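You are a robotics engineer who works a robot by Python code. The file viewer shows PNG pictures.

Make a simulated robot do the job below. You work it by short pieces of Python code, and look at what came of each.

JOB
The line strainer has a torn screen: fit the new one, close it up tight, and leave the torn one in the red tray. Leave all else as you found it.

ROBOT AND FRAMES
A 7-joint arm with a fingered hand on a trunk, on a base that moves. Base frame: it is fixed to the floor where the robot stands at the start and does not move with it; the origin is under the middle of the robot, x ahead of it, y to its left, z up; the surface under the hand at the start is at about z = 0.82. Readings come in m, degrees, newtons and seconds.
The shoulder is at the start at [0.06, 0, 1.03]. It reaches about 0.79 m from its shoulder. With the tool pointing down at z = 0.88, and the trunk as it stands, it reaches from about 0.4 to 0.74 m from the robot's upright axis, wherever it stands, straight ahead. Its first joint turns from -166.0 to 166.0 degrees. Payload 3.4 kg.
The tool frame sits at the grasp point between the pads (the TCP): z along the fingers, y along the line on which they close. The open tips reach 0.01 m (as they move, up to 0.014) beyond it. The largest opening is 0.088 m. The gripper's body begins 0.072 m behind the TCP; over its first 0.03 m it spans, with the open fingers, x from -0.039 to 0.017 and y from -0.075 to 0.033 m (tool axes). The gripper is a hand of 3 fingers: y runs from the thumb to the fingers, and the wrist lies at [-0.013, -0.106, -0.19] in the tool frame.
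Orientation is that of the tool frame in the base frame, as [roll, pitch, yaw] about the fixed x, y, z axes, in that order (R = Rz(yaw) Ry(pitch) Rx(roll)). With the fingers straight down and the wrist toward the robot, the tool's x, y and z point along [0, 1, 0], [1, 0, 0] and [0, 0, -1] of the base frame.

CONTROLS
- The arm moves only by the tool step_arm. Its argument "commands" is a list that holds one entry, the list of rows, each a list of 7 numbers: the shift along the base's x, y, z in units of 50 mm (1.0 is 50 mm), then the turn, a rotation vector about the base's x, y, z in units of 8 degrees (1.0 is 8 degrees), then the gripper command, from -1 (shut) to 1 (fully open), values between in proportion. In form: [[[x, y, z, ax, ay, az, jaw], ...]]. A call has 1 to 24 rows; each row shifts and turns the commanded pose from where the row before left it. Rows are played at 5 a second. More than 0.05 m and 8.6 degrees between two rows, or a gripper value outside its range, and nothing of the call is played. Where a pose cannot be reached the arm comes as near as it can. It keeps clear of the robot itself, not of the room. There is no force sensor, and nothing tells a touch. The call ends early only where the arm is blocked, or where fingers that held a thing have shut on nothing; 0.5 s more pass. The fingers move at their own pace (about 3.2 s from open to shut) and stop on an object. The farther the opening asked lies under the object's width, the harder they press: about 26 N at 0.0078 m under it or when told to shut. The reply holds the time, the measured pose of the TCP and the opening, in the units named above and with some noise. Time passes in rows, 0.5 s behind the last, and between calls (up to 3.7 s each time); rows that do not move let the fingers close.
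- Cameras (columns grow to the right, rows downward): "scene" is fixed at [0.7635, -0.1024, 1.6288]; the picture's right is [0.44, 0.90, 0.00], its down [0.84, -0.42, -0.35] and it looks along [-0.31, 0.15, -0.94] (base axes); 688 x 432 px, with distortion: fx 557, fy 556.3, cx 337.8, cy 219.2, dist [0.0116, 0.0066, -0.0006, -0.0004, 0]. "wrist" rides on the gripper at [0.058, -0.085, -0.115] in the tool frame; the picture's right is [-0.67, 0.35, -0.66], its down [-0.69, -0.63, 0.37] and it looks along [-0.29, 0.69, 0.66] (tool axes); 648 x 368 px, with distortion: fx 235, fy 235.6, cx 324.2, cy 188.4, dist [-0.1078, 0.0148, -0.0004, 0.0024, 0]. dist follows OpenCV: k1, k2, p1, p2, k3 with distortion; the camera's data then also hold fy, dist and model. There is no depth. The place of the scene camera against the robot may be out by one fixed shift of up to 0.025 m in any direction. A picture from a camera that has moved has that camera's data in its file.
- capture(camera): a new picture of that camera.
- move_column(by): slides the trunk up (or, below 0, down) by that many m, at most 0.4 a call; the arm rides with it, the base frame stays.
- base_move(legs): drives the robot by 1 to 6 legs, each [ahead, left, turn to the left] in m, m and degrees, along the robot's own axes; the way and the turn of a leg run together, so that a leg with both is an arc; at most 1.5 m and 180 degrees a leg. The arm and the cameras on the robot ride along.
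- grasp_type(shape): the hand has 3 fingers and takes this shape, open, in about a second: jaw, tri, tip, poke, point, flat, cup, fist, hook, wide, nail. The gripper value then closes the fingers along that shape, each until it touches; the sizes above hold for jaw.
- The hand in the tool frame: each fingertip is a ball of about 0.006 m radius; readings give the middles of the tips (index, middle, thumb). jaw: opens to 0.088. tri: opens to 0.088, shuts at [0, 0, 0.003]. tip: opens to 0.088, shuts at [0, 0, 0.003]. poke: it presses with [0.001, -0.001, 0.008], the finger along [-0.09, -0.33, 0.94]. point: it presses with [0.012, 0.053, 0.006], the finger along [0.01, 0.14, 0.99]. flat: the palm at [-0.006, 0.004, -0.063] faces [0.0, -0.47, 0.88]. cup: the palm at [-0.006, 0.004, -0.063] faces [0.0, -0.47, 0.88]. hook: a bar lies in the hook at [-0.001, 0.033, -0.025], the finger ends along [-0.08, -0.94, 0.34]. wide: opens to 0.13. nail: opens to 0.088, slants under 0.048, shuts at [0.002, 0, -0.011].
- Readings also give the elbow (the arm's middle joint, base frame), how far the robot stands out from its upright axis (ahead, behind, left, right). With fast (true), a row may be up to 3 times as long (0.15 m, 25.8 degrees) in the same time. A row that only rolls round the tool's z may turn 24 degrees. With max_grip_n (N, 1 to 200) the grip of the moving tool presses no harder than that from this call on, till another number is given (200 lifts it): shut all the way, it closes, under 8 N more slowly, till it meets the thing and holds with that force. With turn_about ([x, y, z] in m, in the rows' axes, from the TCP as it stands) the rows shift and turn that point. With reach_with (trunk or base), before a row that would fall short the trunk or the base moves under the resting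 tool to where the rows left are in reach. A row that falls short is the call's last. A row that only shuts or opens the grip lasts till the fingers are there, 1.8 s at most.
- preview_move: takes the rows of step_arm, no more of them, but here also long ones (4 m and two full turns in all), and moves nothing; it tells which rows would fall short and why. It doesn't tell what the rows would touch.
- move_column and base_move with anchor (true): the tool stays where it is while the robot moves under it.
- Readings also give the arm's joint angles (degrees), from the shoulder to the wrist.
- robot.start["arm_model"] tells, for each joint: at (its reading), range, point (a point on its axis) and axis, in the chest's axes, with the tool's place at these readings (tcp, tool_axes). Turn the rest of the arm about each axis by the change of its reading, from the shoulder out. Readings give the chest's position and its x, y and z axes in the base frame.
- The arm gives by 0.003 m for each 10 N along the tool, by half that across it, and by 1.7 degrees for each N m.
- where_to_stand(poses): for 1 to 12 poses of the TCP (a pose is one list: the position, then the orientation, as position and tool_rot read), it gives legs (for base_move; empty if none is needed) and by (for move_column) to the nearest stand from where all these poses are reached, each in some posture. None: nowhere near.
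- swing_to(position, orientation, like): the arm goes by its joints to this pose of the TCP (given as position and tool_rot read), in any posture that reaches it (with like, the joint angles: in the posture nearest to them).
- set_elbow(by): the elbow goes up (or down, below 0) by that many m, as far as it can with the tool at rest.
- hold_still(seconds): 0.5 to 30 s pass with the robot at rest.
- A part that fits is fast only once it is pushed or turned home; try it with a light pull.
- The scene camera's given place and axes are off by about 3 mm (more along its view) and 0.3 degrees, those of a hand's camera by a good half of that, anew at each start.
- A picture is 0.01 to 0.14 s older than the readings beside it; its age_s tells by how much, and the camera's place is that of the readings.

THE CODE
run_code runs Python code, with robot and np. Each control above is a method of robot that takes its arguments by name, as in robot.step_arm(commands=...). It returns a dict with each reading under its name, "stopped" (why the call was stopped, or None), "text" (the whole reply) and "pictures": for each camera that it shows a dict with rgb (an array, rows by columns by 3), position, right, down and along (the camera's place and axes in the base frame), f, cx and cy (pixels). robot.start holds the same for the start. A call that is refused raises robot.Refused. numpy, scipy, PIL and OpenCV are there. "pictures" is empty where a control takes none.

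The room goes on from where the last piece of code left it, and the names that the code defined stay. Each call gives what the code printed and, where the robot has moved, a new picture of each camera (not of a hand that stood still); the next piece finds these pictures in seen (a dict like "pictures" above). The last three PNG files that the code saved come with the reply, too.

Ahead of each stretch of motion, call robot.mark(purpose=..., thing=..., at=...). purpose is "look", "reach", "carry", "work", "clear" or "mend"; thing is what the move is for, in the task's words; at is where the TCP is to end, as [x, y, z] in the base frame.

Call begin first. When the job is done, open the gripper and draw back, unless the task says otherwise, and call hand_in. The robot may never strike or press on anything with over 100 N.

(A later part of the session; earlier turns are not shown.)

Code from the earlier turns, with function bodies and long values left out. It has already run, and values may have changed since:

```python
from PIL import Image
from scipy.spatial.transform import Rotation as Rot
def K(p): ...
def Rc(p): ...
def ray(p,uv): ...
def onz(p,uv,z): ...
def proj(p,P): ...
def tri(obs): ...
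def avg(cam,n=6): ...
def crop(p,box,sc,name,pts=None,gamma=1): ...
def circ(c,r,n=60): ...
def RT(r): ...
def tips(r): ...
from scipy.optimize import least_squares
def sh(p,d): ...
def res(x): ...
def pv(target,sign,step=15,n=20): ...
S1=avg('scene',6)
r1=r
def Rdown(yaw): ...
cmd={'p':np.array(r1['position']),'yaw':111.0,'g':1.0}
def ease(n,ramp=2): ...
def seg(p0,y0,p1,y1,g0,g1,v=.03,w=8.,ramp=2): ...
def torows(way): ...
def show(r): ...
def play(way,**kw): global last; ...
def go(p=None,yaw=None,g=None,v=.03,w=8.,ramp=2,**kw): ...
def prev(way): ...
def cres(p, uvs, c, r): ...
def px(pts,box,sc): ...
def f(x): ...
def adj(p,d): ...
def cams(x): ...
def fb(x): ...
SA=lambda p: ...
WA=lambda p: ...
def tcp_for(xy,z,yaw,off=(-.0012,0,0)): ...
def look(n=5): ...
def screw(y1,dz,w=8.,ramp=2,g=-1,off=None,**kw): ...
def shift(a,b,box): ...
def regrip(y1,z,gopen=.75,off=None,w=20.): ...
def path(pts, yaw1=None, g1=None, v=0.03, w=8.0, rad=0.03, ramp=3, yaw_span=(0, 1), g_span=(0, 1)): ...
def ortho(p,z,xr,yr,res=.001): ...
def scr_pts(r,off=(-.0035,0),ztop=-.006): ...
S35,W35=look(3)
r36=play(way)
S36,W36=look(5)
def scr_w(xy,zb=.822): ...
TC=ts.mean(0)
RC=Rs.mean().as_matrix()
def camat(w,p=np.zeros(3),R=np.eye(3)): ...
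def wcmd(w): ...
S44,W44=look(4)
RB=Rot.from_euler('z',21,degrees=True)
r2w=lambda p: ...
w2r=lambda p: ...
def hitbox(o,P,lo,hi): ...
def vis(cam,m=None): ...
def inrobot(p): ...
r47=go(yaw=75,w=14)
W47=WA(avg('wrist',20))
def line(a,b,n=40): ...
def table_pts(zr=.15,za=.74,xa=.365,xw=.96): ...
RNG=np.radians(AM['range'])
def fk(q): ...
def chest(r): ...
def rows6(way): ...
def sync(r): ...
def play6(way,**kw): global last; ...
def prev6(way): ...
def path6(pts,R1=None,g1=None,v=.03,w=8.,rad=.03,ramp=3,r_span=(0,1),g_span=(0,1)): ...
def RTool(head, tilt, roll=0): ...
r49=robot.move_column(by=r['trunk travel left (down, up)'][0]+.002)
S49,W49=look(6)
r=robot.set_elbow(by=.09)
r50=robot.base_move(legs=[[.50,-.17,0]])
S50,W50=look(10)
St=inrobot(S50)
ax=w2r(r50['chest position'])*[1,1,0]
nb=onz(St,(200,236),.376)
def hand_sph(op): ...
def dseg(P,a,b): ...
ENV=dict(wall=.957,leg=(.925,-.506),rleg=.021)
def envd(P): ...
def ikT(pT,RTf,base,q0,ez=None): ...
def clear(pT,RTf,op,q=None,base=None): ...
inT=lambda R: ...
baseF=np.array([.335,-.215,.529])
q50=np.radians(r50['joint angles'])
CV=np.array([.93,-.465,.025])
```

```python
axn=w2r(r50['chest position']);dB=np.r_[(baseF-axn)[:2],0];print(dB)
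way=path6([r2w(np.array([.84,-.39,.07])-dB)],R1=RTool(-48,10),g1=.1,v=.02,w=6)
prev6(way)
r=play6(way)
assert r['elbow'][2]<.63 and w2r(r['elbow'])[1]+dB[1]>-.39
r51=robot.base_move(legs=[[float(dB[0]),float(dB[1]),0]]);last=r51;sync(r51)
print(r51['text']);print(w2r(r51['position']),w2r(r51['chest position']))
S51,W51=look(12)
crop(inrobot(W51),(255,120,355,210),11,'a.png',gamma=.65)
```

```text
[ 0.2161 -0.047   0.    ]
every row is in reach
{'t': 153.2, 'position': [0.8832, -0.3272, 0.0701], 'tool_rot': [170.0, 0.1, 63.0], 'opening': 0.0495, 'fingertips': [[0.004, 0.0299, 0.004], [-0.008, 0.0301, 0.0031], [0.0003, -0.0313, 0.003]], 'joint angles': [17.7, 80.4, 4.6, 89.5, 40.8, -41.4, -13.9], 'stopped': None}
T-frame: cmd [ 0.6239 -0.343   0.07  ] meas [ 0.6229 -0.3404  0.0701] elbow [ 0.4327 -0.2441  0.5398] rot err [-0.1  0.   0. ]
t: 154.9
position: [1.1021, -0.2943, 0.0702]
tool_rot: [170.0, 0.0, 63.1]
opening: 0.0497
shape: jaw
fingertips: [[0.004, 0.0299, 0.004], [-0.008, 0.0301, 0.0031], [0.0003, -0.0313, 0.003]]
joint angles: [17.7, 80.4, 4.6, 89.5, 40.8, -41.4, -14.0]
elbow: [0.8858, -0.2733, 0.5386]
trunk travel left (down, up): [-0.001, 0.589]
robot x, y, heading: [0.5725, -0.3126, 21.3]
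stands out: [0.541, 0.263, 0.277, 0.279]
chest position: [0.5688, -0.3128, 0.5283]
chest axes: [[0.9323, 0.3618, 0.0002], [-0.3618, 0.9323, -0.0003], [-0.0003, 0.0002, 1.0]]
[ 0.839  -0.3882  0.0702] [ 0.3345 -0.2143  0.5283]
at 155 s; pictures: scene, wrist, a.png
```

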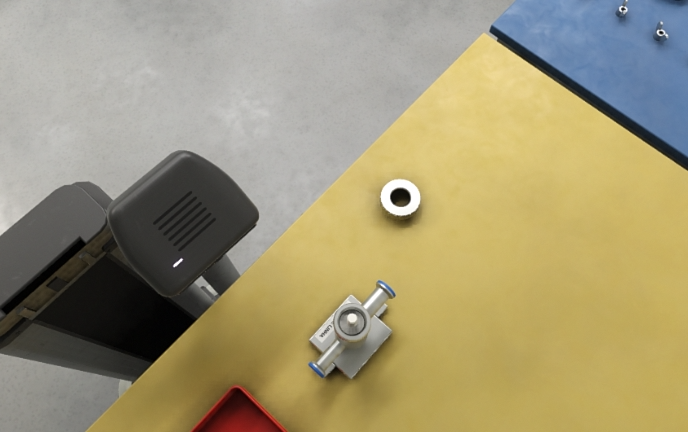

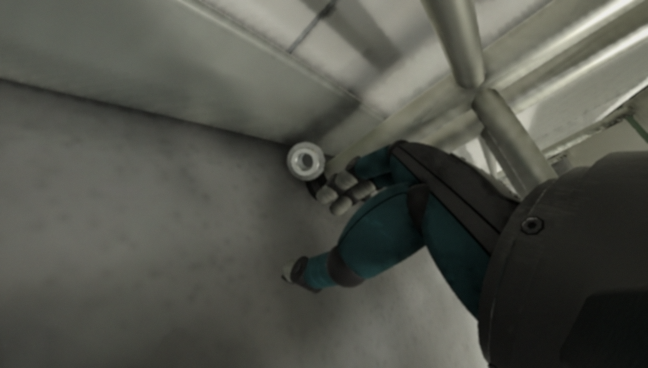

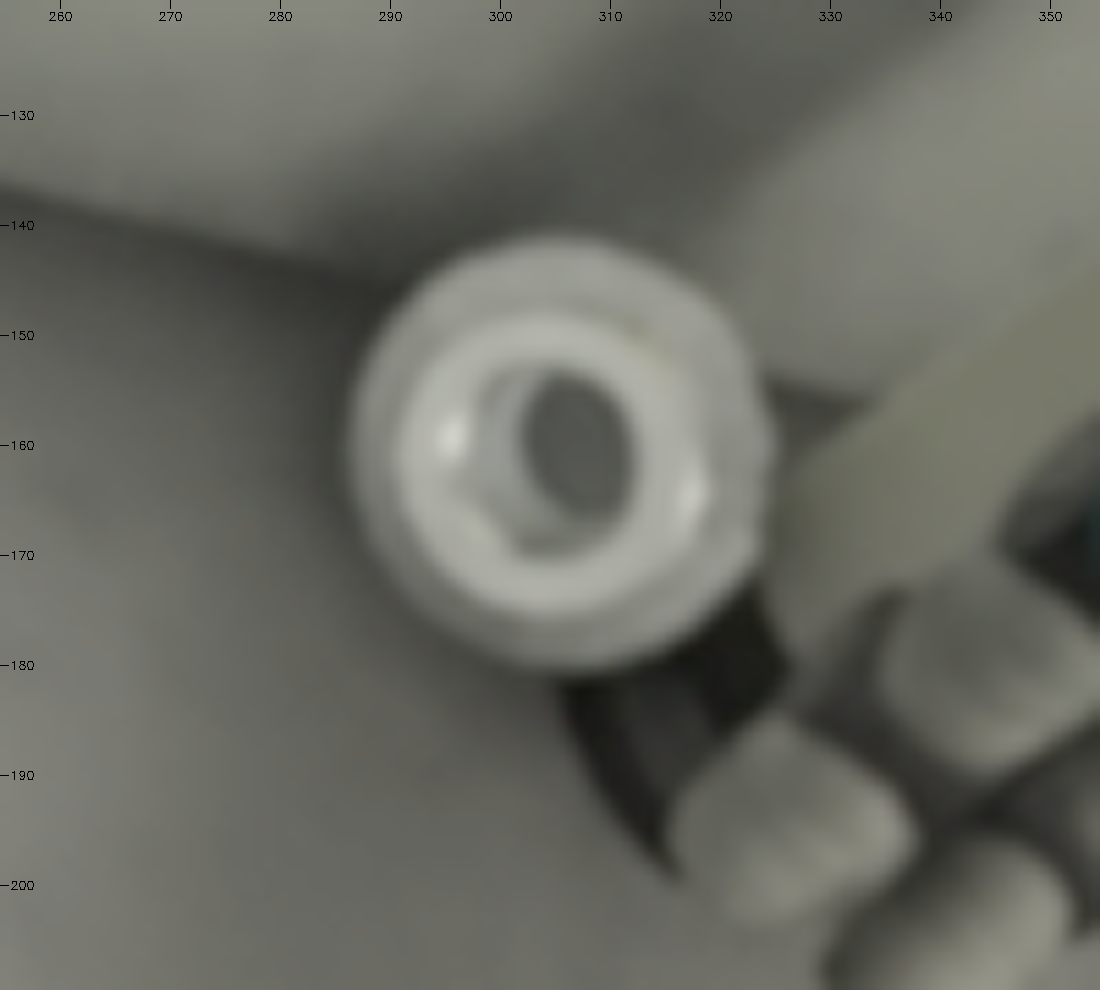

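```python
def meas_cam(w,r): return inrobot(camat(w,np.array(r['position']),RT(r)))
def blend(a,b):
    q=dict(a)
    for k in('position','right','down','along'): q[k]=(np.array(a[k])+np.array(b[k]))/2
    return q
C51=blend(meas_cam(W51,r51),inrobot(W51));C50=blend(meas_cam(W50,r50),inrobot(W50));C49=blend(meas_cam(W49,r49),inrobot(W49));C47=blend(meas_cam(W47,r47),inrobot(W47))
def ring(c,a,r,n=48):
    a=a/np.linalg.norm(a);u=np.cross(a,[0,0,1.]) if abs(a[2])<.9 else np.cross(a,[1.,0,0]);u/=np.linalg.norm(u);v=np.cross(a,u);t=np.linspace(0,2*np.pi,n,endpoint=False)
    return c+r*(np.outer(np.cos(t),u)+np.outer(np.sin(t),v))
def axv(hd,dip): hd,dip=np.radians([hd,dip]);return np.array([np.cos(hd)*np.cos(dip),np.sin(hd)*np.cos(dip),-np.sin(dip)])
PROF=[(-.007,.0092),(-.007,.0158),(0,.0225),(.0035,.0225),(.025,.0148),(.0278,.0125)]
def cover_pts(c,a,prof=None): return np.vstack([ring(c+a*s_,a,r_) for s_,r_ in (prof or PROF)])
for z in (.0205,.0215,.0225): 
    c_=onz(C51,(305.5,160.7),z);print(c_,np.linalg.norm(c_-C51['position']))
d=ray(C51,(305.5,160.7));print('view heading,dip',np.degrees(np.arctan2(d[1],d[0])),np.degrees(np.arcsin(-d[2])))
print(tri([(C47,(196.5,80)),(C49,(348,142.3)),(C50,(336.3,204)),(C51,(305.5,160.7))]))
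print('wall',[onz(C51,uv,0).round(4) for uv in [(0,78.5),(150,113),(255,137.5),(285,144.5)]])
cc=onz(C51,(305.5,160.7),.0215)
ims=[]
for hd,dp in((-55,18),(-60,25),(-60,32)):
    a=axv(hd,dp);crop(C51,(275,130,335,195),8,'t.png',np.vstack([cover_pts(cc,a,PROF[:3]),ring(cc+a*.02,a,.009)]),gamma=.65);ims.append(np.array(Image.open('t.png')))
Image.fromarray(np.hstack(ims)).save('a.png')
crop(C51,(0,0,648,368),2,'b.png',np.vstack([line([.957,-.7,0],[.957,-.2,0]),line([.925,-.506,.2],[.925,-.3,.2]),line([.925,-.506,.2],[.7,-.506,.2])]+[circ([.925,-.506,z],.02,24) for z in (0,.04,.1,.2,.3)]),gamma=.6)
```

```text
[ 0.937  -0.4728  0.0205] 0.2808419393433529
[ 0.9361 -0.4715  0.0215] 0.2789404697939949
[ 0.9353 -0.4701  0.0225] 0.2770390002446368
view heading,dip -58.095045628620014 31.72945866330016
(array([ 0.9335, -0.4671,  0.0254]), [array([-0.2,  0.1]), array([0.1, 0.4]), array([-0. , -0.6]), array([ 0.4, -0.4])])
wall [array([ 0.9726, -0.2339,  0.    ]), array([ 0.9729, -0.3184,  0.    ]), array([ 0.9736, -0.425 ,  0.    ]), array([ 0.9744, -0.4713,  0.    ])]
at 155 s; pictures: t.png, a.png, b.png
```

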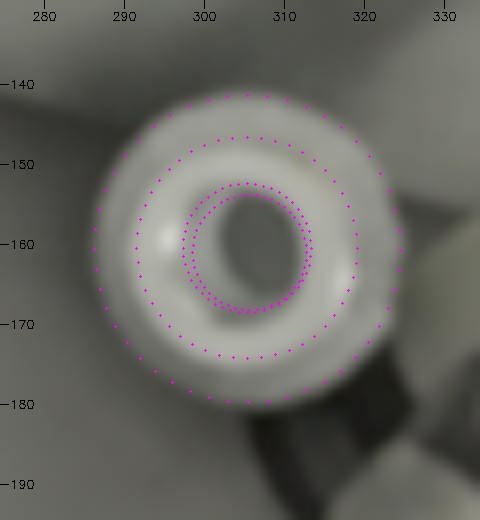

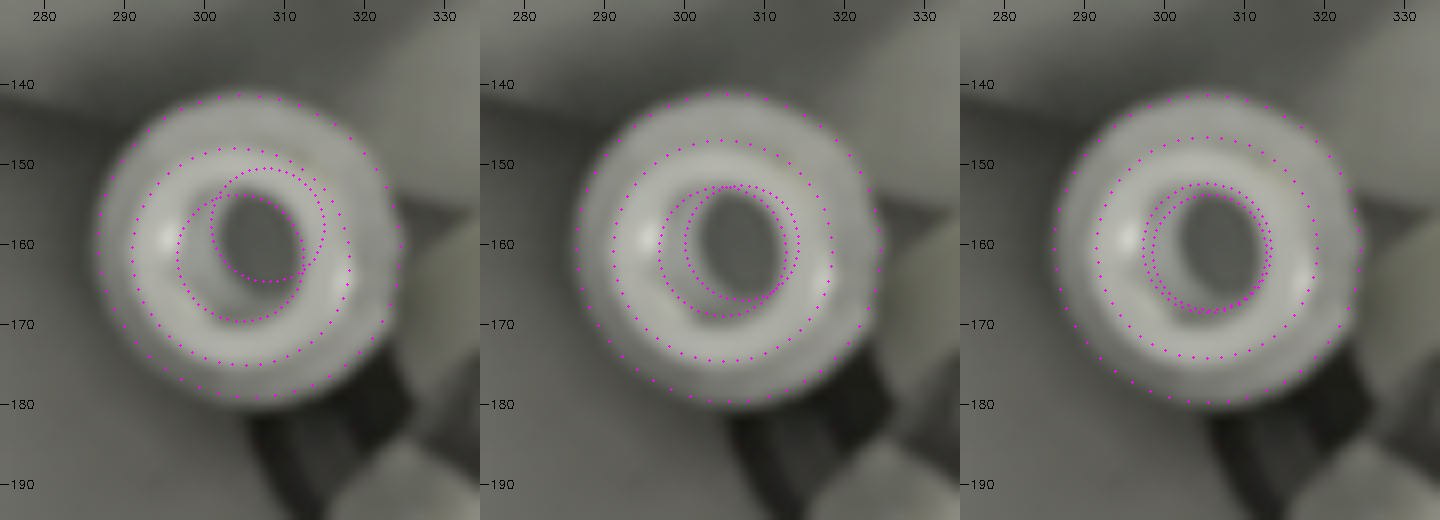

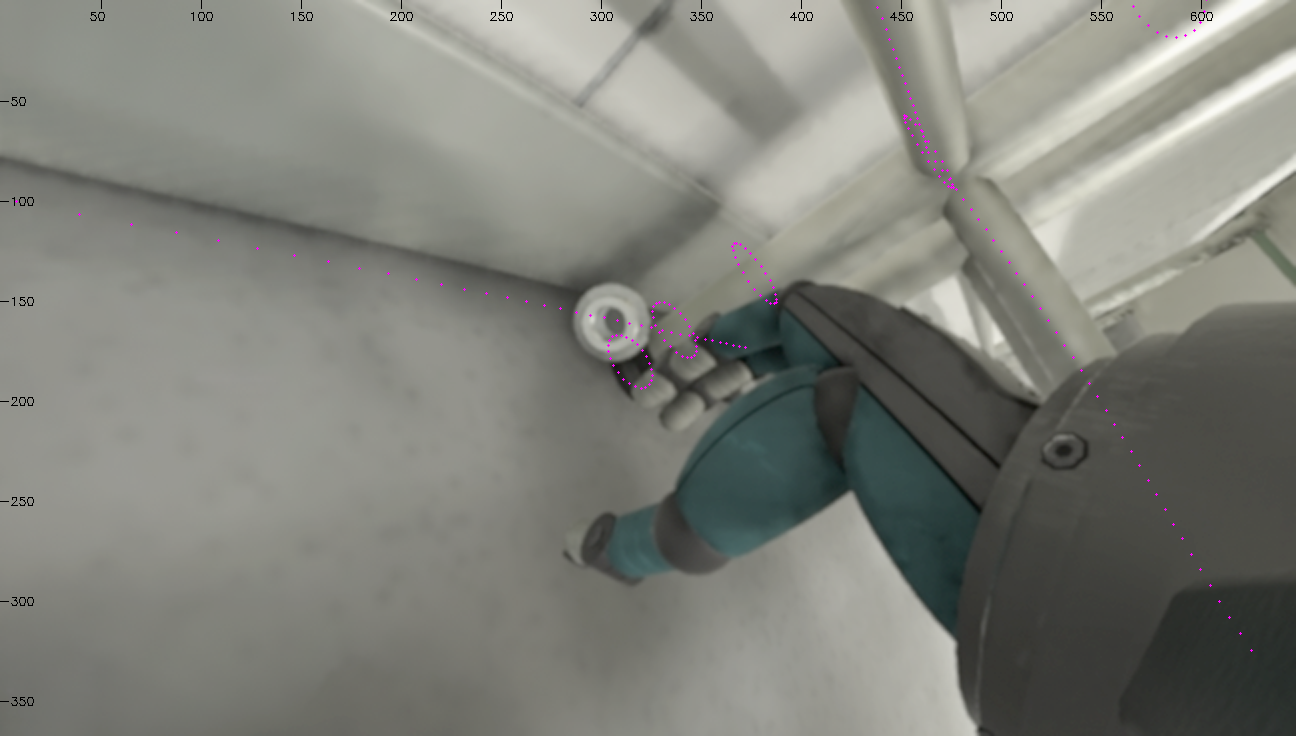

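```python
ENV.update(wall=.972,leg=(.922,-.507),rleg=.0205)
crop(W35,(280,130,440,295),6,'a.png',gamma=.7)
crop(W44,(280,130,440,295),6,'b.png',gamma=.7)
crop(S36,(395,205,495,295),10,'c.png',tips(r36),gamma=.7)
```

```text
at 155 s; pictures: a.png, b.png, c.png
```

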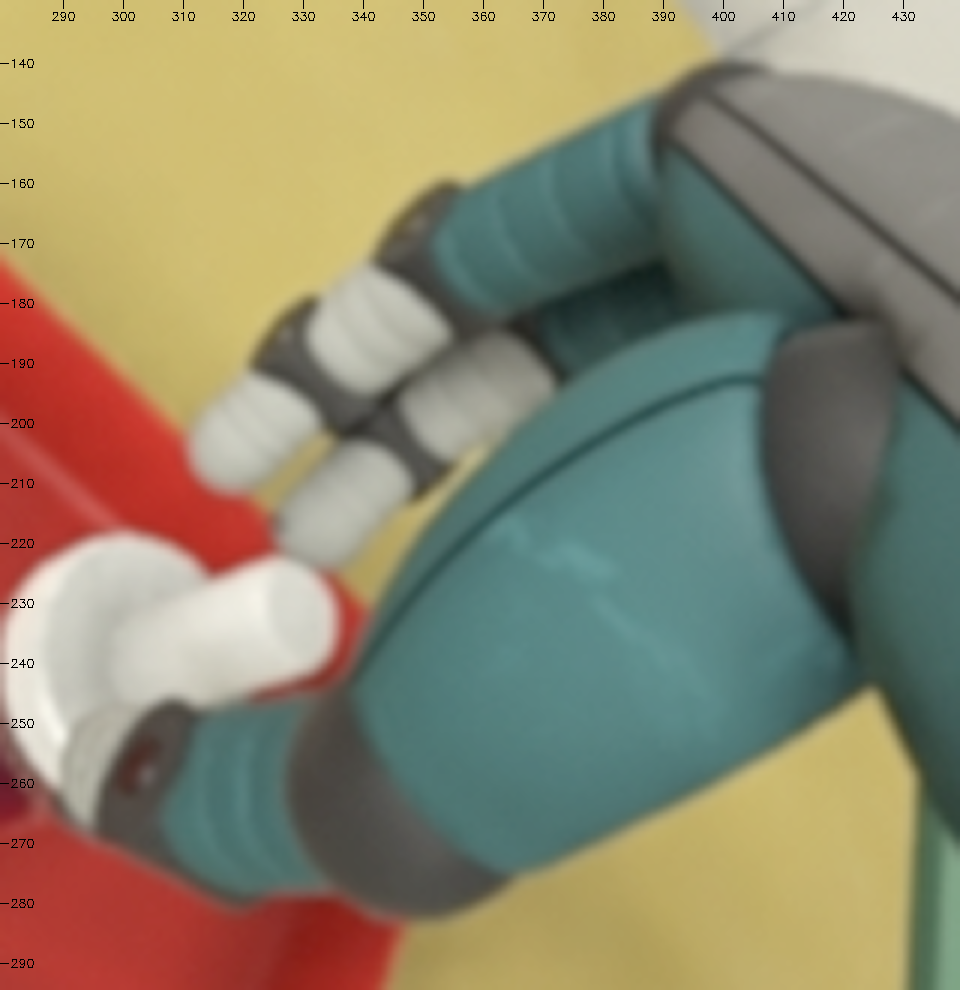

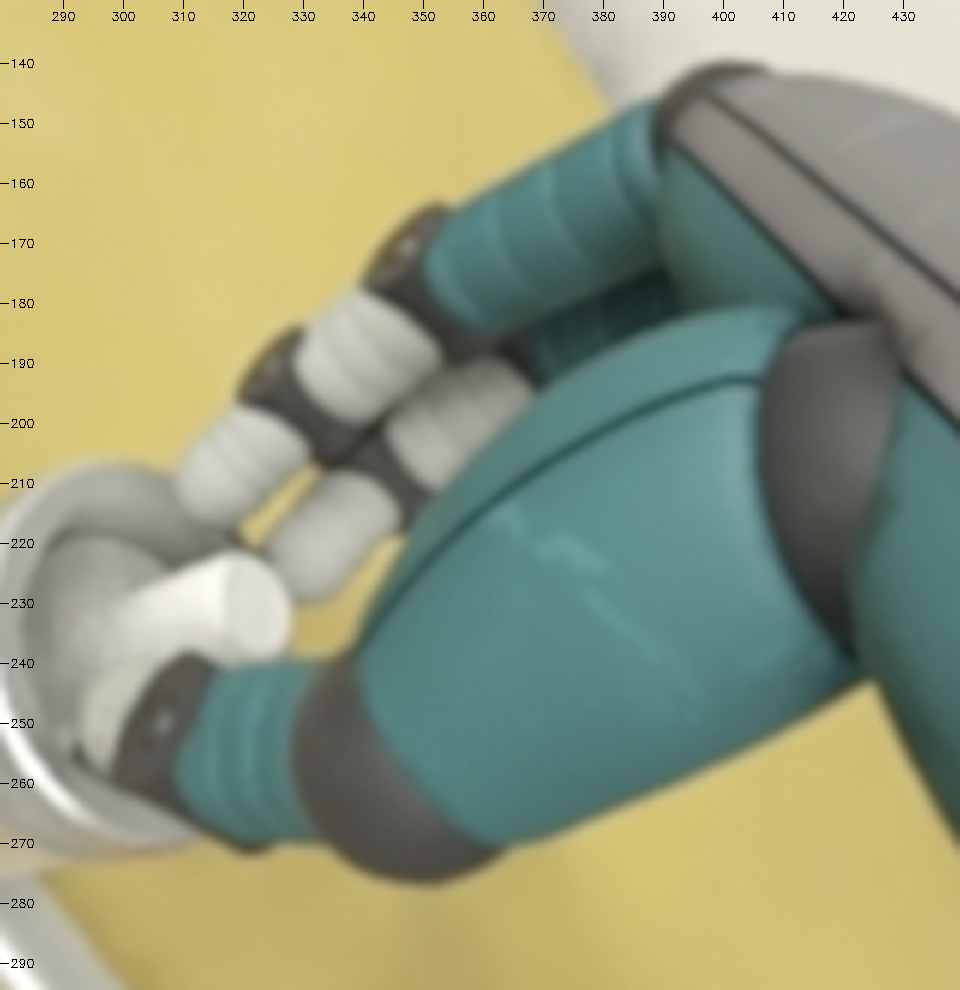

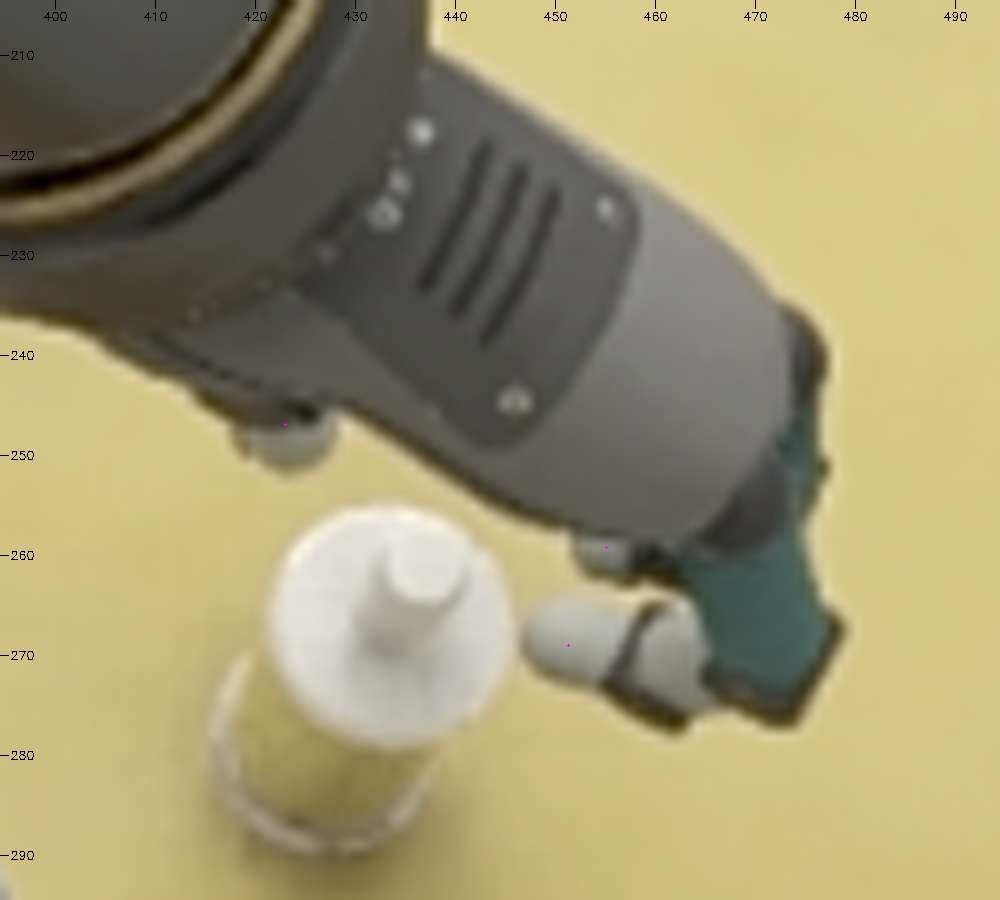

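```python
Wt=camat(W35)
def onx(uv,x):
    d=ray(Wt,uv);return TC+d*(x-TC[0])/d[0]
def intool(p,r):
    q=dict(p);R=RT(r);q['position']=R.T@(np.array(p['position'])-r['position'])
    for k in('right','down','along'): q[k]=R.T@np.array(p[k])
    return q
S36t=intool(S36,r36)
for n,uv,su in [('mid tip',(333,216.5),(451.3,268.5)),('mid DIP',(346,204.5),(460.5,272)),('mid PIP',(366,190),(472,271)),('idx tip',(318.3,204.3),(455.5,258.3)),('idx PIP',(353.5,173),(470,251)),('idx MCP',(402,154),(470,241)),('th tip',(299.5,257),(423.3,247))]:
    print(n,tri([(Wt,uv),(S36t,su)]))
for n,uv,x in [('idx DIP',(331.5,191.5),.006),('idx PIP',(353.5,173),.007),('th IP',(310.5,263.5),0),('th IP face',(303,256.5),.007),('th MCP',(349,261),0),('th MCP',(349,261),.003)]: 
    P=onx(uv,x);print(n,P,'mm/px',round(((P-TC)@RC[2])/.235,2))
S1t=intool(SA(S1),r1)
print('open th IP',tri([(Wt,(300.5,287)),(S1t,(374,99.5))]))
```

```text
mid tip (array([-0.0094,  0.021 ,  0.0015]), [array([-0. , -0.2]), array([-0.1,  0. ])])
mid DIP (array([-0.0109,  0.0324, -0.0059]), [array([-0. , -0.7]), array([-0.4,  0.1])])
mid PIP (array([-0.0103,  0.042 , -0.0227]), [array([-0.2, -3.1]), array([-1.7,  0.8])])
idx tip (array([0.0055, 0.0201, 0.0021]), [array([-0. , -0.5]), array([-0.3,  0.1])])
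idx PIP (array([ 0.0097,  0.03  , -0.0319]), [array([-0.1, -1.2]), array([-0.5,  0.3])])
idx MCP (array([ 0.0079,  0.0231, -0.0677]), [array([0. , 0.1]), array([ 0.1, -0. ])])
th tip (array([-0.0001, -0.0222,  0.0014]), [array([-0. ,  0.2]), array([ 0.1, -0. ])])
idx DIP [ 0.006   0.0271 -0.0089] mm/px 0.7
idx PIP [ 0.007   0.0348 -0.0279] mm/px 0.67
th IP [ 0.     -0.0294 -0.0139] mm/px 0.53
th IP face [ 0.007  -0.0304 -0.016 ] mm/px 0.51
th MCP [ 0.     -0.0334 -0.0436] mm/px 0.43
th MCP [ 0.003  -0.0362 -0.0473] mm/px 0.41
open th IP (array([-0.0011, -0.0441, -0.0139]), [array([0.2, 2.3]), array([0.9, 0.1])])
at 155 s; pictures: none, as the robot has not moved
```

```python
def hand_sph(op,lab=False):
    h=op/2+.006;k=h-.021;L=[];N=[]
    def cap(a,b,r,n=4,nm='body',r2=None):
        r2=r if r2 is None else r2
        for t in np.linspace(0,1,n): L.append(np.r_[np.array(a)*(1-t)+np.array(b)*t,r*(1-t)+r2*t]);N.append(nm)
    it,id_,ip=[.005,h,.003],[.006,.027+.8*k,-.009],[.008,.033+.5*k,-.029]
    mt,md,mp=[-.0093,h,.003],[-.011,.032+.75*k,-.006],[-.0115,.042+.45*k,-.023]
    tt,ti,tm=[0,-h-.001,.002],[0,-.0294-.6*k,-.014],[0,-.034-.15*k,-.044]
    cap(it,id_,.0054,4,'f',.007);cap(id_,ip,.007,4,'f',.008);cap(ip,[.008,.023,-.068],.008,5,'f')
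    cap(mt,md,.0054,4,'f',.007);cap(md,mp,.007,4,'f',.008);cap(mp,[-.011,.027,-.066],.008,5,'f')
    cap(tt,ti,.0058,5,'t',.0065);cap(ti,tm,.009,5,'t',.0095);cap(tm,[.002,-.025,-.09],.012,4,'t',.016)
    cap([-.006,.008,-.08],[-.012,-.045,-.11],.024);cap([-.0127,-.064,-.134],[-.0128,-.106,-.19],.04,3);cap([-.0128,-.106,-.19],[-.0128,-.106,-.19],.052,1)
    cap([.06,-.093,-.122],[.06,-.093,-.122],.024,1);cap([.02,-.07,-.14],[.05,-.105,-.145],.015,3)
    return (np.array(L),np.array(N)) if lab else np.array(L)
def cover_sd(P,c,a):
    s_=(P-c)@a;rr=np.linalg.norm(P-c-np.outer(s_,a),axis=1);D=[]
    for s0,s1,r0,r1 in[(-.007,0,.0093,.0168),(0,.0035,.0093,.0225),(.0035,.028,.0093,.0148),(.022,.028,-1,.0148)]:
        dx=np.maximum(s0-s_,s_-s1);dy=np.maximum(r0-rr,rr-r1);D.append(np.hypot(np.maximum(dx,0),np.maximum(dy,0))+np.minimum(np.maximum(dx,dy),0))
    return np.min(D,0)
CC=np.array([.935,-.469,.0222]);CA=axv(-62,21)
def evalg(hd,tl,rl,op,sth,shoulder,CC=CC,CA=CA):
    R_=inT(RTool(hd,tl,rl));H,N=hand_sph(op,True);tt=H[N=='t'][0,:3]
    p=CC+CA*sth-R_@tt;P=p+H[:,:3]@R_.T
    env=min(float((v-H[:,3]).min()) for v in envd(P).values())
    fc=min(float((cover_sd(P-CA*b,CC,CA)-H[:,3])[N=='f'].min()) for b in(0,.005,.01,.015,.02,.03))
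    tc=float((cover_sd(P,CC,CA)-H[:,3])[N=='t'].min())
    wd=np.linalg.norm(p+R_@[-.0128,-.106,-.19]-shoulder)
    return env,fc,tc,wd,np.degrees(np.arcsin(R_[:,1]@CA)),np.degrees(np.arcsin(R_[:,0]@CA)),p
shd=w2r(r51['chest position'])+[.0606,0,0]
print('max wrist distance',np.linalg.norm(fk(np.radians([0,90,0,2,0,0,0]))[2][5]-[.0606,0,0]),np.linalg.norm(fk(np.radians([0,90,0,25,0,0,0]))[2][5]-[.0606,0,0]))
out=[]
for hd in range(-70,-10,5):
  for tl in range(20,55,5):
    for rl in range(-40,45,10):
      for op in (.026,.032,.038):
        e=evalg(hd,tl,rl,op,-.001,shd);out.append((min(e[0],e[1],e[2]+.002),hd,tl,rl,op)+e[:6])
out=np.array(out)
for lim in (.56,.57,.58,.59,.61):
    o_=out[out[:,8]<lim];print(lim);print(o_[np.argsort(-o_[:,0])[:4]])
```

```text
max wrist distance 0.572134184130187 0.572353041677722
0.56
[]
0.57
[]
0.58
[[  0.0009 -35.      40.     -10.       0.026    0.0009   0.0079  -0.001    0.5794  19.0917 -29.2124]
 [  0.0003 -30.      40.     -10.       0.026    0.0007   0.0084  -0.0017   0.5797  16.53   -33.5402]
 [  0.0003 -30.      35.       0.       0.026    0.0003   0.0052  -0.001    0.575   26.2947 -29.6514]
 [ -0.0001 -25.      35.       0.       0.026   -0.0001   0.0058  -0.0017   0.5755  23.9037 -34.1833]]
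0.59
[[  0.0029 -50.      40.     -10.       0.026    0.0029   0.0068   0.0012   0.5872  25.3628 -15.8206]
 [  0.0022 -55.      35.     -10.       0.026    0.0022   0.0048   0.0016   0.5867  31.6903 -12.0145]
 [  0.002  -45.      40.     -10.       0.026    0.002    0.0071   0.0005   0.5831  23.5327 -20.3385]
 [  0.0017 -40.      45.     -10.       0.026    0.0036   0.0089  -0.0003   0.5875  17.0071 -23.9973]]
0.61
[[  0.0038 -55.      50.     -10.       0.032    0.0041   0.0152   0.0018   0.609   17.2451  -9.6602]
 [  0.0034 -55.      45.     -10.       0.026    0.0034   0.0083   0.0019   0.6001  22.0833 -10.4758]
 [  0.0033 -60.      50.     -20.       0.026    0.0033   0.0096   0.0017   0.608   17.1244  -8.1545]
 [  0.0032 -50.      50.     -10.       0.032    0.0038   0.0154   0.0012   0.6032  15.9026 -14.2061]]
at 155 s; pictures: none, as the robot has not moved
```

```python
th=np.radians(12);axF=np.array([.385,-.226,.5285]);shd=axF+[.0606*np.cos(th),.0606*np.sin(th),0]
out=[]
for hd in range(-70,-35,4):
  for tl in range(30,52,3):
    for rl in range(-30,11,5):
      for op in (.021,.024,.027):
        e=evalg(hd,tl,rl,op,-.001,shd);out.append((min(e[0],e[1],e[2]+.003),hd,tl,rl,op)+e[:6])
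out=np.array(out)
for lim in (.55,.556,.562,.568):
    o_=out[out[:,8]<lim];print(lim);print(o_[np.argsort(-o_[:,0])[:4]])
St=inrobot(S51);ax=w2r(r51['chest position'])*[1,1,0]
crop(St,(90,140,290,400),5,'a.png',np.vstack([circ(ax+[-.054,.158,z],.0243,30) for z in(.8235,)]+[line(ax+[-.097,-.1,.8235],ax+[-.097,.11,.8235],20),line([.342,-.4,.8235],[.342,.1,.8235],50)]),gamma=.6)
```

```text
0.55
[[  0.0028 -38.      39.      -5.       0.024    0.0033   0.0049  -0.0002   0.5493  23.7356 -24.6067]
 [  0.0027 -46.      39.     -15.       0.021    0.003    0.0027   0.0002   0.5492  22.9055 -21.7586]
 [  0.0026 -42.      39.     -15.       0.021    0.0027   0.003   -0.0004   0.5478  20.9809 -25.2462]
 [  0.0025 -42.      39.     -10.       0.021    0.0042   0.0025  -0.       0.5492  23.1954 -23.1836]]
0.556
[[  0.0036 -50.      39.     -10.       0.024    0.0036   0.0047   0.0012   0.5539  26.3009 -15.9754]
 [  0.0036 -46.      42.     -10.       0.024    0.0042   0.0058   0.0006   0.5556  22.0825 -19.1224]
 [  0.0033 -50.      42.     -15.       0.021    0.0045   0.0033   0.0007   0.5559  21.9403 -17.5216]
 [  0.0032 -46.      42.     -10.       0.021    0.0058   0.0032   0.0005   0.5556  22.0825 -19.1224]]
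0.562
[[  0.0042 -50.      42.     -10.       0.024    0.0048   0.0057   0.0012   0.5584  23.4818 -15.507 ]
 [  0.0039 -54.      45.     -20.       0.021    0.004    0.0042   0.0009   0.5612  19.3739 -15.0112]
 [  0.0038 -50.      45.     -15.       0.024    0.0039   0.0069   0.0008   0.5609  19.1902 -16.7997]
 [  0.0036 -50.      45.     -15.       0.021    0.0056   0.0041   0.0006   0.561   19.1902 -16.7997]]
0.568
[[  0.0043 -54.      45.     -15.       0.024    0.0043   0.0067   0.0013   0.5642  20.6736 -13.2447]
 [  0.0042 -50.      45.     -10.       0.027    0.0045   0.0093   0.0012   0.5635  20.6492 -15.0272]
 [  0.0042 -50.      42.     -10.       0.024    0.0048   0.0057   0.0012   0.5584  23.4818 -15.507 ]
 [  0.0041 -50.      45.     -10.       0.024    0.0053   0.0066   0.0011   0.5636  20.6492 -15.0272]]
at 155 s; pictures: a.png
```

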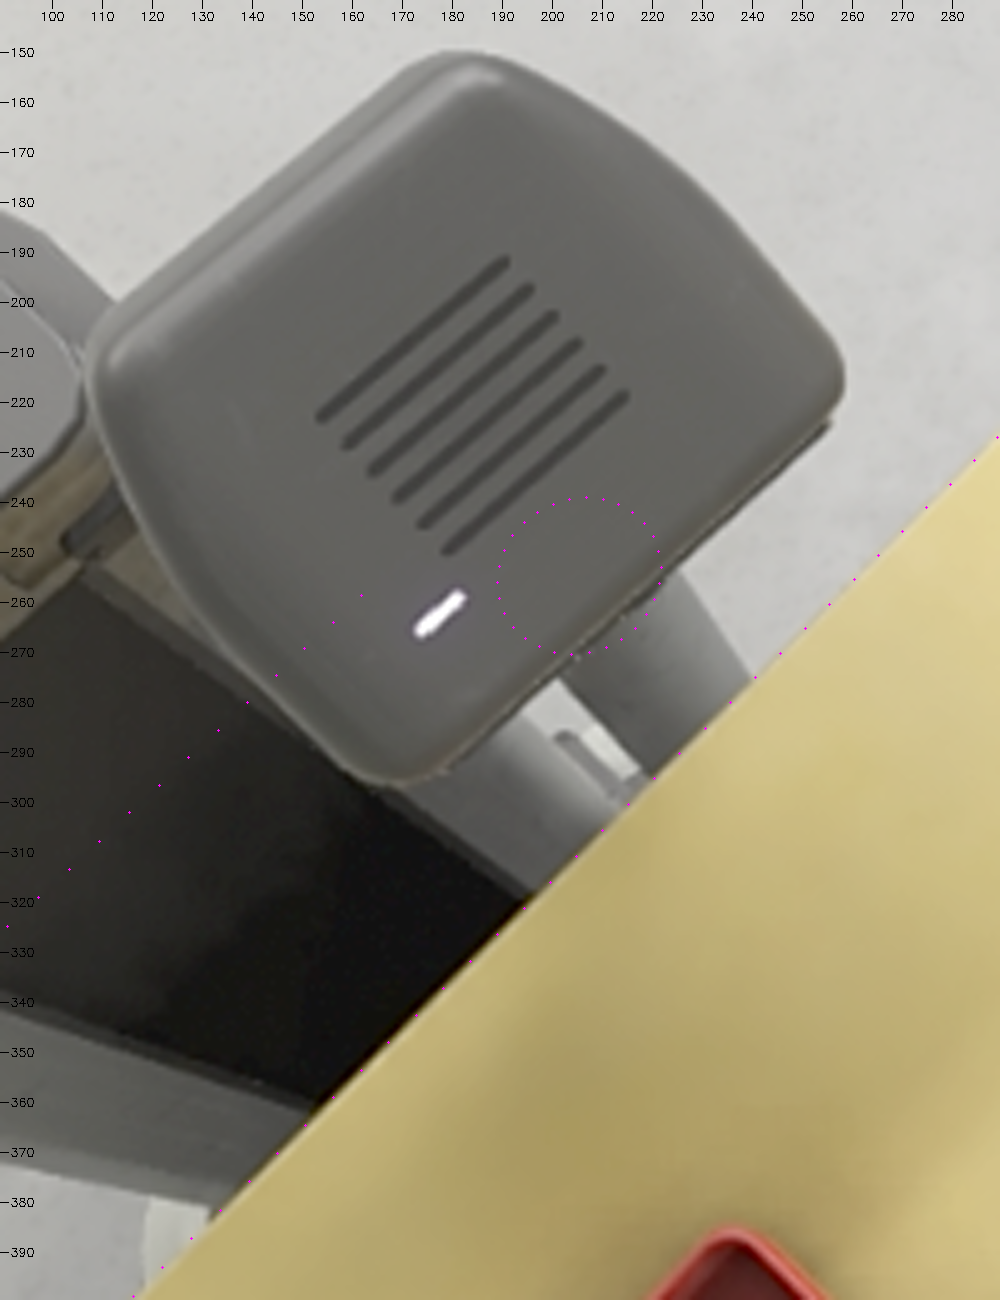

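```python
r52=robot.base_move(legs=[[.049,-.017,11.8]],anchor=True);last=r52;sync(r52)
print(r52['text']);print(w2r(r52['position']),w2r(r52['chest position']),w2r(r52['elbow']))
GH=(-48,42,-10);OP=.0235
e=evalg(*GH,OP,-.001,w2r(chest(r52)[0]+chest(r52)[1]@[.0606,0,0]));print(e)
pg=e[-1];gop=lambda op: op/.044-1
way=path6([r2w(pg-CA*.045+[0,0,.003])],R1=RTool(*GH),g1=gop(OP),v=.012,w=5)
prev6(way+[(r2w(pg),RTool(*GH),gop(OP))])
for p_,R_,g_ in way: print(w2r(p_),clear(w2r(p_),inT(R_),(g_+1)*.044))
print(proj(camat(W51,pg-CA*.045,inT(RTool(*GH))),CC),proj(camat(W51,pg-CA*.02,inT(RTool(*GH))),CC))
```

```text
t: 157.2
position: [1.1017, -0.2926, 0.0706]
tool_rot: [169.8, 0.0, 63.4]
opening: 0.0497
shape: jaw
fingertips: [[0.004, 0.0299, 0.004], [-0.008, 0.0301, 0.0031], [0.0003, -0.0313, 0.003]]
joint angles: [27.9, 78.1, 0.5, 100.6, 33.0, -46.3, -1.4]
elbow: [0.9298, -0.2485, 0.5461]
trunk travel left (down, up): [-0.001, 0.589]
robot x, y, heading: [0.6204, -0.3042, 33.1]
stands out: [0.443, 0.279, 0.267, 0.305]
chest position: [0.6202, -0.3058, 0.5279]
chest axes: [[0.8372, 0.5468, 0.0002], [-0.5468, 0.8372, -0.0001], [-0.0002, 0.0, 1.0]]
[ 0.8393 -0.3864  0.0706] [ 0.385  -0.2262  0.5279] [ 0.6946 -0.2837  0.5461]
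(0.0047911883233912106, 0.0053166389358756064, 0.0008769296557637994, np.float64(0.5564545507490722), np.float64(22.80394144940779), np.float64(-17.318211875054896), array([ 0.9453, -0.4752,  0.0364]))
every row is in reach
[ 0.8417 -0.3879  0.0702] {'floor': 0.056, 'wall': 0.095, 'leg': 0.073, 'fleg': 0.334, 'srail': 0.092, 'rrail': 0.065, 'apron': 0.447}
[ 0.8464 -0.3907  0.0693] {'floor': 0.055, 'wall': 0.091, 'leg': 0.069, 'fleg': 0.336, 'srail': 0.092, 'rrail': 0.062, 'apron': 0.452}
[ 0.8536 -0.395   0.0681] {'floor': 0.053, 'wall': 0.085, 'leg': 0.064, 'fleg': 0.337, 'srail': 0.091, 'rrail': 0.059, 'apron': 0.46}
[ 0.8632 -0.4008  0.0664] {'floor': 0.05, 'wall': 0.077, 'leg': 0.057, 'fleg': 0.34, 'srail': 0.091, 'rrail': 0.055, 'apron': 0.471}
[ 0.8728 -0.4065  0.0647] {'floor': 0.047, 'wall': 0.069, 'leg': 0.05, 'fleg': 0.342, 'srail': 0.09, 'rrail': 0.051, 'apron': 0.483}
[ 0.8824 -0.4123  0.0631] {'floor': 0.045, 'wall': 0.061, 'leg': 0.044, 'fleg': 0.344, 'srail': 0.09, 'rrail': 0.049, 'apron': 0.495}
[ 0.892  -0.418   0.0614] {'floor': 0.042, 'wall': 0.053, 'leg': 0.039, 'fleg': 0.346, 'srail': 0.09, 'rrail': 0.047, 'apron': 0.508}
[ 0.9016 -0.4238  0.0597] {'floor': 0.04, 'wall': 0.045, 'leg': 0.034, 'fleg': 0.348, 'srail': 0.089, 'rrail': 0.046, 'apron': 0.521}
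[ 0.9112 -0.4295  0.058 ] {'floor': 0.038, 'wall': 0.037, 'leg': 0.029, 'fleg': 0.349, 'srail': 0.089, 'rrail': 0.045, 'apron': 0.534}
[ 0.9184 -0.4338  0.0568] {'floor': 0.037, 'wall': 0.031, 'leg': 0.027, 'fleg': 0.351, 'srail': 0.089, 'rrail': 0.046, 'apron': 0.544}
[ 0.9231 -0.4367  0.0559] {'floor': 0.036, 'wall': 0.027, 'leg': 0.025, 'fleg': 0.352, 'srail': 0.089, 'rrail': 0.047, 'apron': 0.551}
[ 0.9255 -0.4381  0.0555] {'floor': 0.036, 'wall': 0.025, 'leg': 0.025, 'fleg': 0.353, 'srail': 0.089, 'rrail': 0.047, 'apron': 0.555}
[[292.7528 253.8686]] [[296.7806 253.2966]]
at 157 s; pictures: scene, wrist
```

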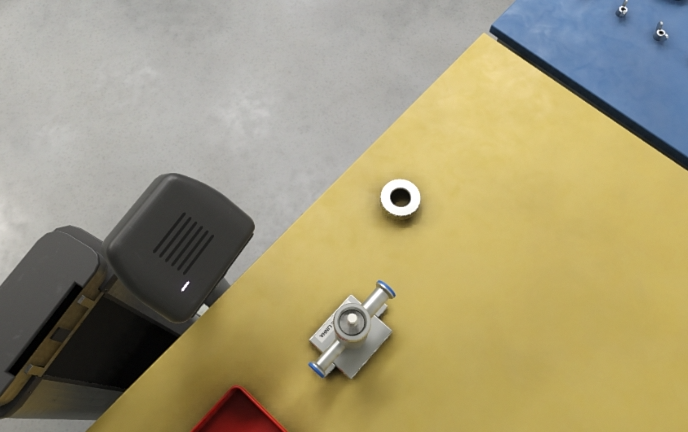

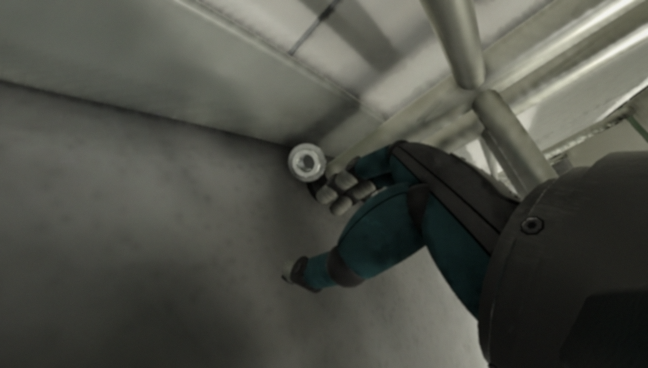

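```python
S52,W52=look(8)
r53=play6(way)
W53=WA(avg('wrist',12))
def ccam(w): return inrobot(camat(w,cmd['p'],cmd['R'].as_matrix()))
C52=blend(meas_cam(W52,r52),inrobot(W52));C53=blend(meas_cam(W53,r53),inrobot(W53))
def env_pts(): return np.vstack([line([ENV['wall'],-.7,0],[ENV['wall'],-.3,0],80)]+[circ([*ENV['leg'],z],.02,30) for z in (0,.045,.08)])
crop(C53,(230,180,370,310),8,'a.png',np.vstack([cover_pts(CC,CA,PROF[:3]),env_pts()]),gamma=.6)
```

```text
{'t': 160.2, 'position': [1.2002, -0.3108, 0.0557], 'tool_rot': [138.9, 6.7, 70.3], 'opening': 0.0248, 'fingertips': [[0.0046, 0.0183, 0.0027], [-0.009, 0.0183, 0.0029], [-0.0002, -0.018, 0.0024]], 'joint angles': [22.3, 105.6, -6.7, 63.4, 34.6, -65.7, -7.6], 'stopped': None}
T-frame: cmd [ 0.9255 -0.4381  0.0555] meas [ 0.9247 -0.4387  0.0557] elbow [ 0.6822 -0.2605  0.4272] rot err [ 0.1  0.4 -0.2]
at 160 s; pictures: scene, wrist, a.png
```

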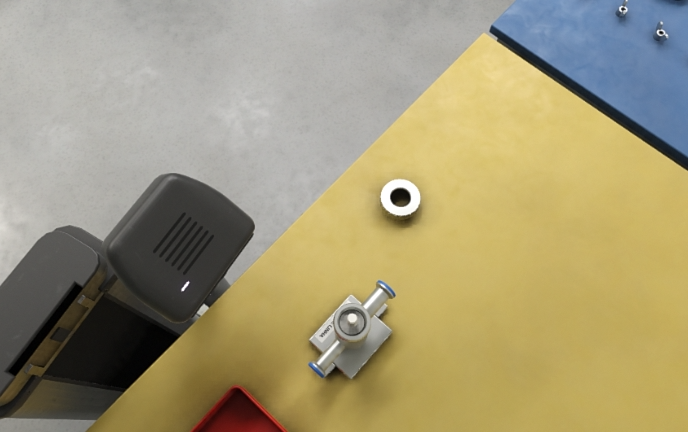

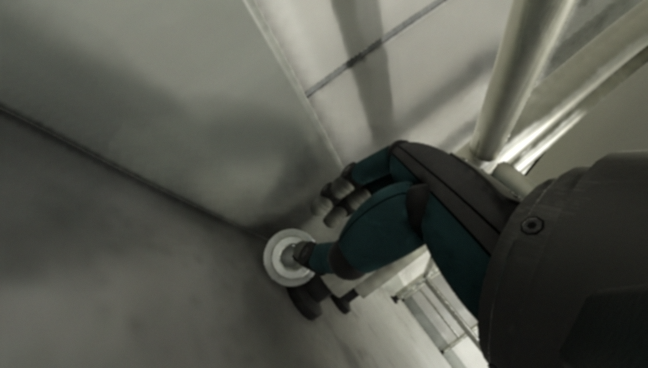

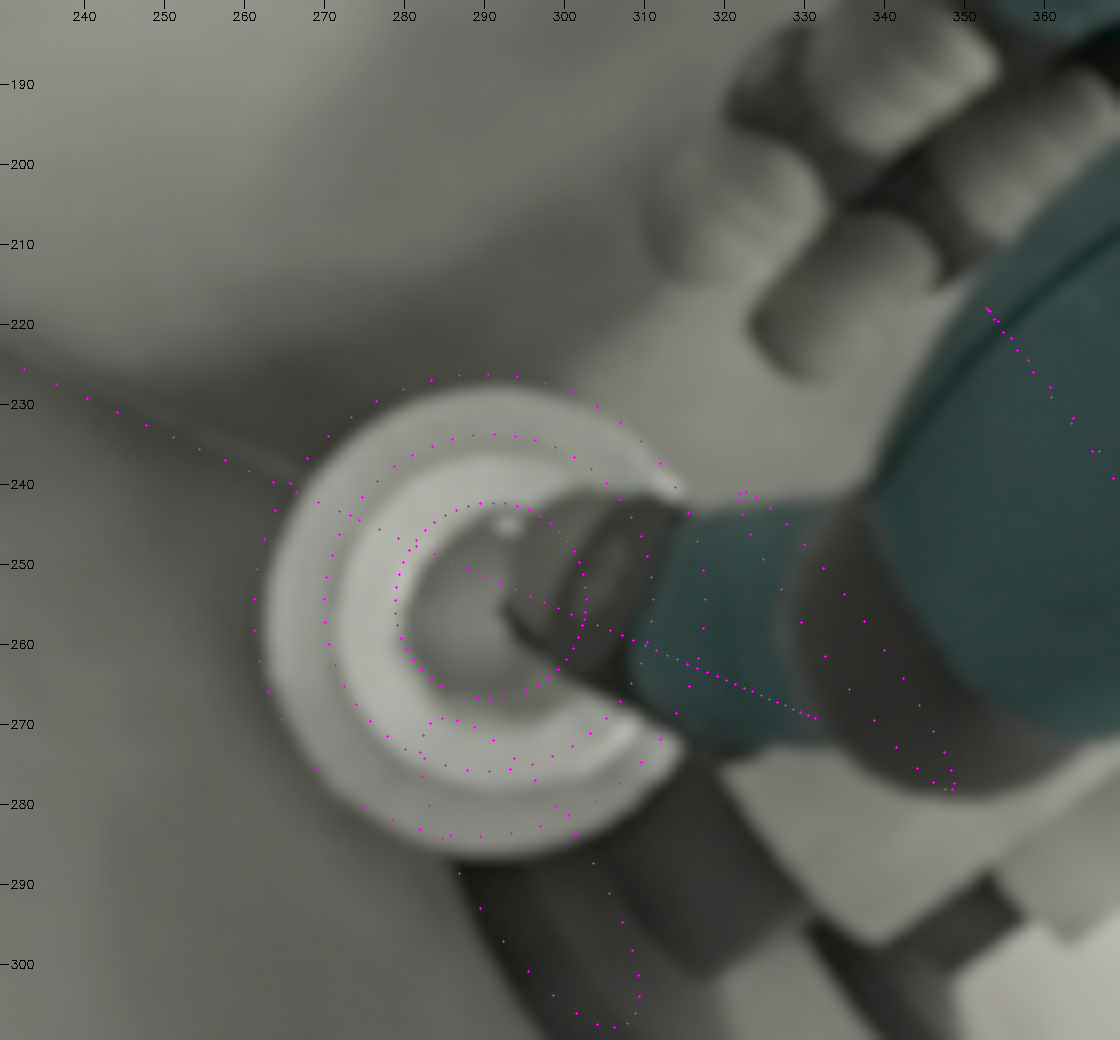

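```python
def rres(p,uvs,c,a,r):
    e=proj(p,ring(c,a,r,360));out=[];cen=e.mean(0)
    for uv in np.array(uvs,float):
        i=np.argmin(((e-uv)**2).sum(1));t=e[(i+1)%360]-e[i-1];n=np.array([t[1],-t[0]]);n/=np.linalg.norm(n)
        if n@(e[i]-cen)<0:n=-n
        out.append((uv-e[i])@n)
    return out
f53=px([(265,620),(290,505),(370,418),(490,386),(600,410),(660,460),(685,745),(600,828),(490,859),(380,830),(295,740)],(230,180),8)
s53=px([(335,615),(375,510),(490,455),(560,468),(380,735),(495,787),(580,770)],(230,180),8)
f51=px([(350,450),(400,312),(560,237),(700,290),(775,440),(730,590),(570,670),(410,600)],(255,120),11)
s51=px([(402,470),(440,360),(545,315),(650,355),(700,470),(660,570),(545,612),(440,565)],(255,120),11)
C53=blend(C53,ccam(W53))
def ff(x):
    a=axv(x[3],x[4]);c_=x[:3]
    return np.r_[rres(C53,f53,c_,a,x[5]),rres(C51,f51,c_+x[8:11],a,x[5]),rres(C53,s53,c_-a*x[7],a,x[6]),rres(C51,s51,c_+x[8:11]-a*x[7],a,x[6]),(x[5]-.0228)/.0004,(x[7]-.007)/.001,x[8:11]/.0012,(c_[2]-x[5]*np.cos(np.radians(x[4]))-.0012)/.001]
of=least_squares(ff,np.r_[CC,-62,21,.0225,.0158,.007,0,0,0],x_scale=[.001]*3+[1,1]+[.001]*6);print(of.x,of.fun.round(1))
CC2=of.x[:3];CA2=axv(*of.x[3:5])
def legpts(l,r=.02): return np.vstack([circ([*l,z],r,36) for z in (.045,.07,.1,.13,.16)])
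crop(C53,(270,100,500,345),5,'a.png',np.vstack([legpts(ENV['leg']),circ([*ENV['leg'],0],.023)]),gamma=.55)
crop(C52,(270,60,480,230),6,'b.png',np.vstack([legpts(ENV['leg']),circ([*ENV['leg'],0],.023)]),gamma=.55)
crop(C50,(300,0,648,260),4,'c.png',np.vstack([circ([*ENV['leg'],z],.02,24) for z in (0,.045,.25,.3,.35,.4,.45)]),gamma=.6)
```

```text
[  0.9334  -0.4691   0.0228 -60.9068  18.9333   0.0228   0.0156   0.0069   0.0006   0.0001   0.0003] [-0.5  0.3  0.5 -0.1  0.  -0.3  0.1  0.2  0.3  0.  -0.5  0.2  0.2  0.2  0.2 -0.  -0.2 -0.1  0.   0.2  0.5 -0.1 -0.5 -0.2 -0.2  0.5 -0.1 -0.1 -0.2
  0.   0.2  0.1 -0.3  0.1  0.1 -0.1  0.5  0.1  0.3  0. ]
at 160 s; pictures: a.png, b.png, c.png
```

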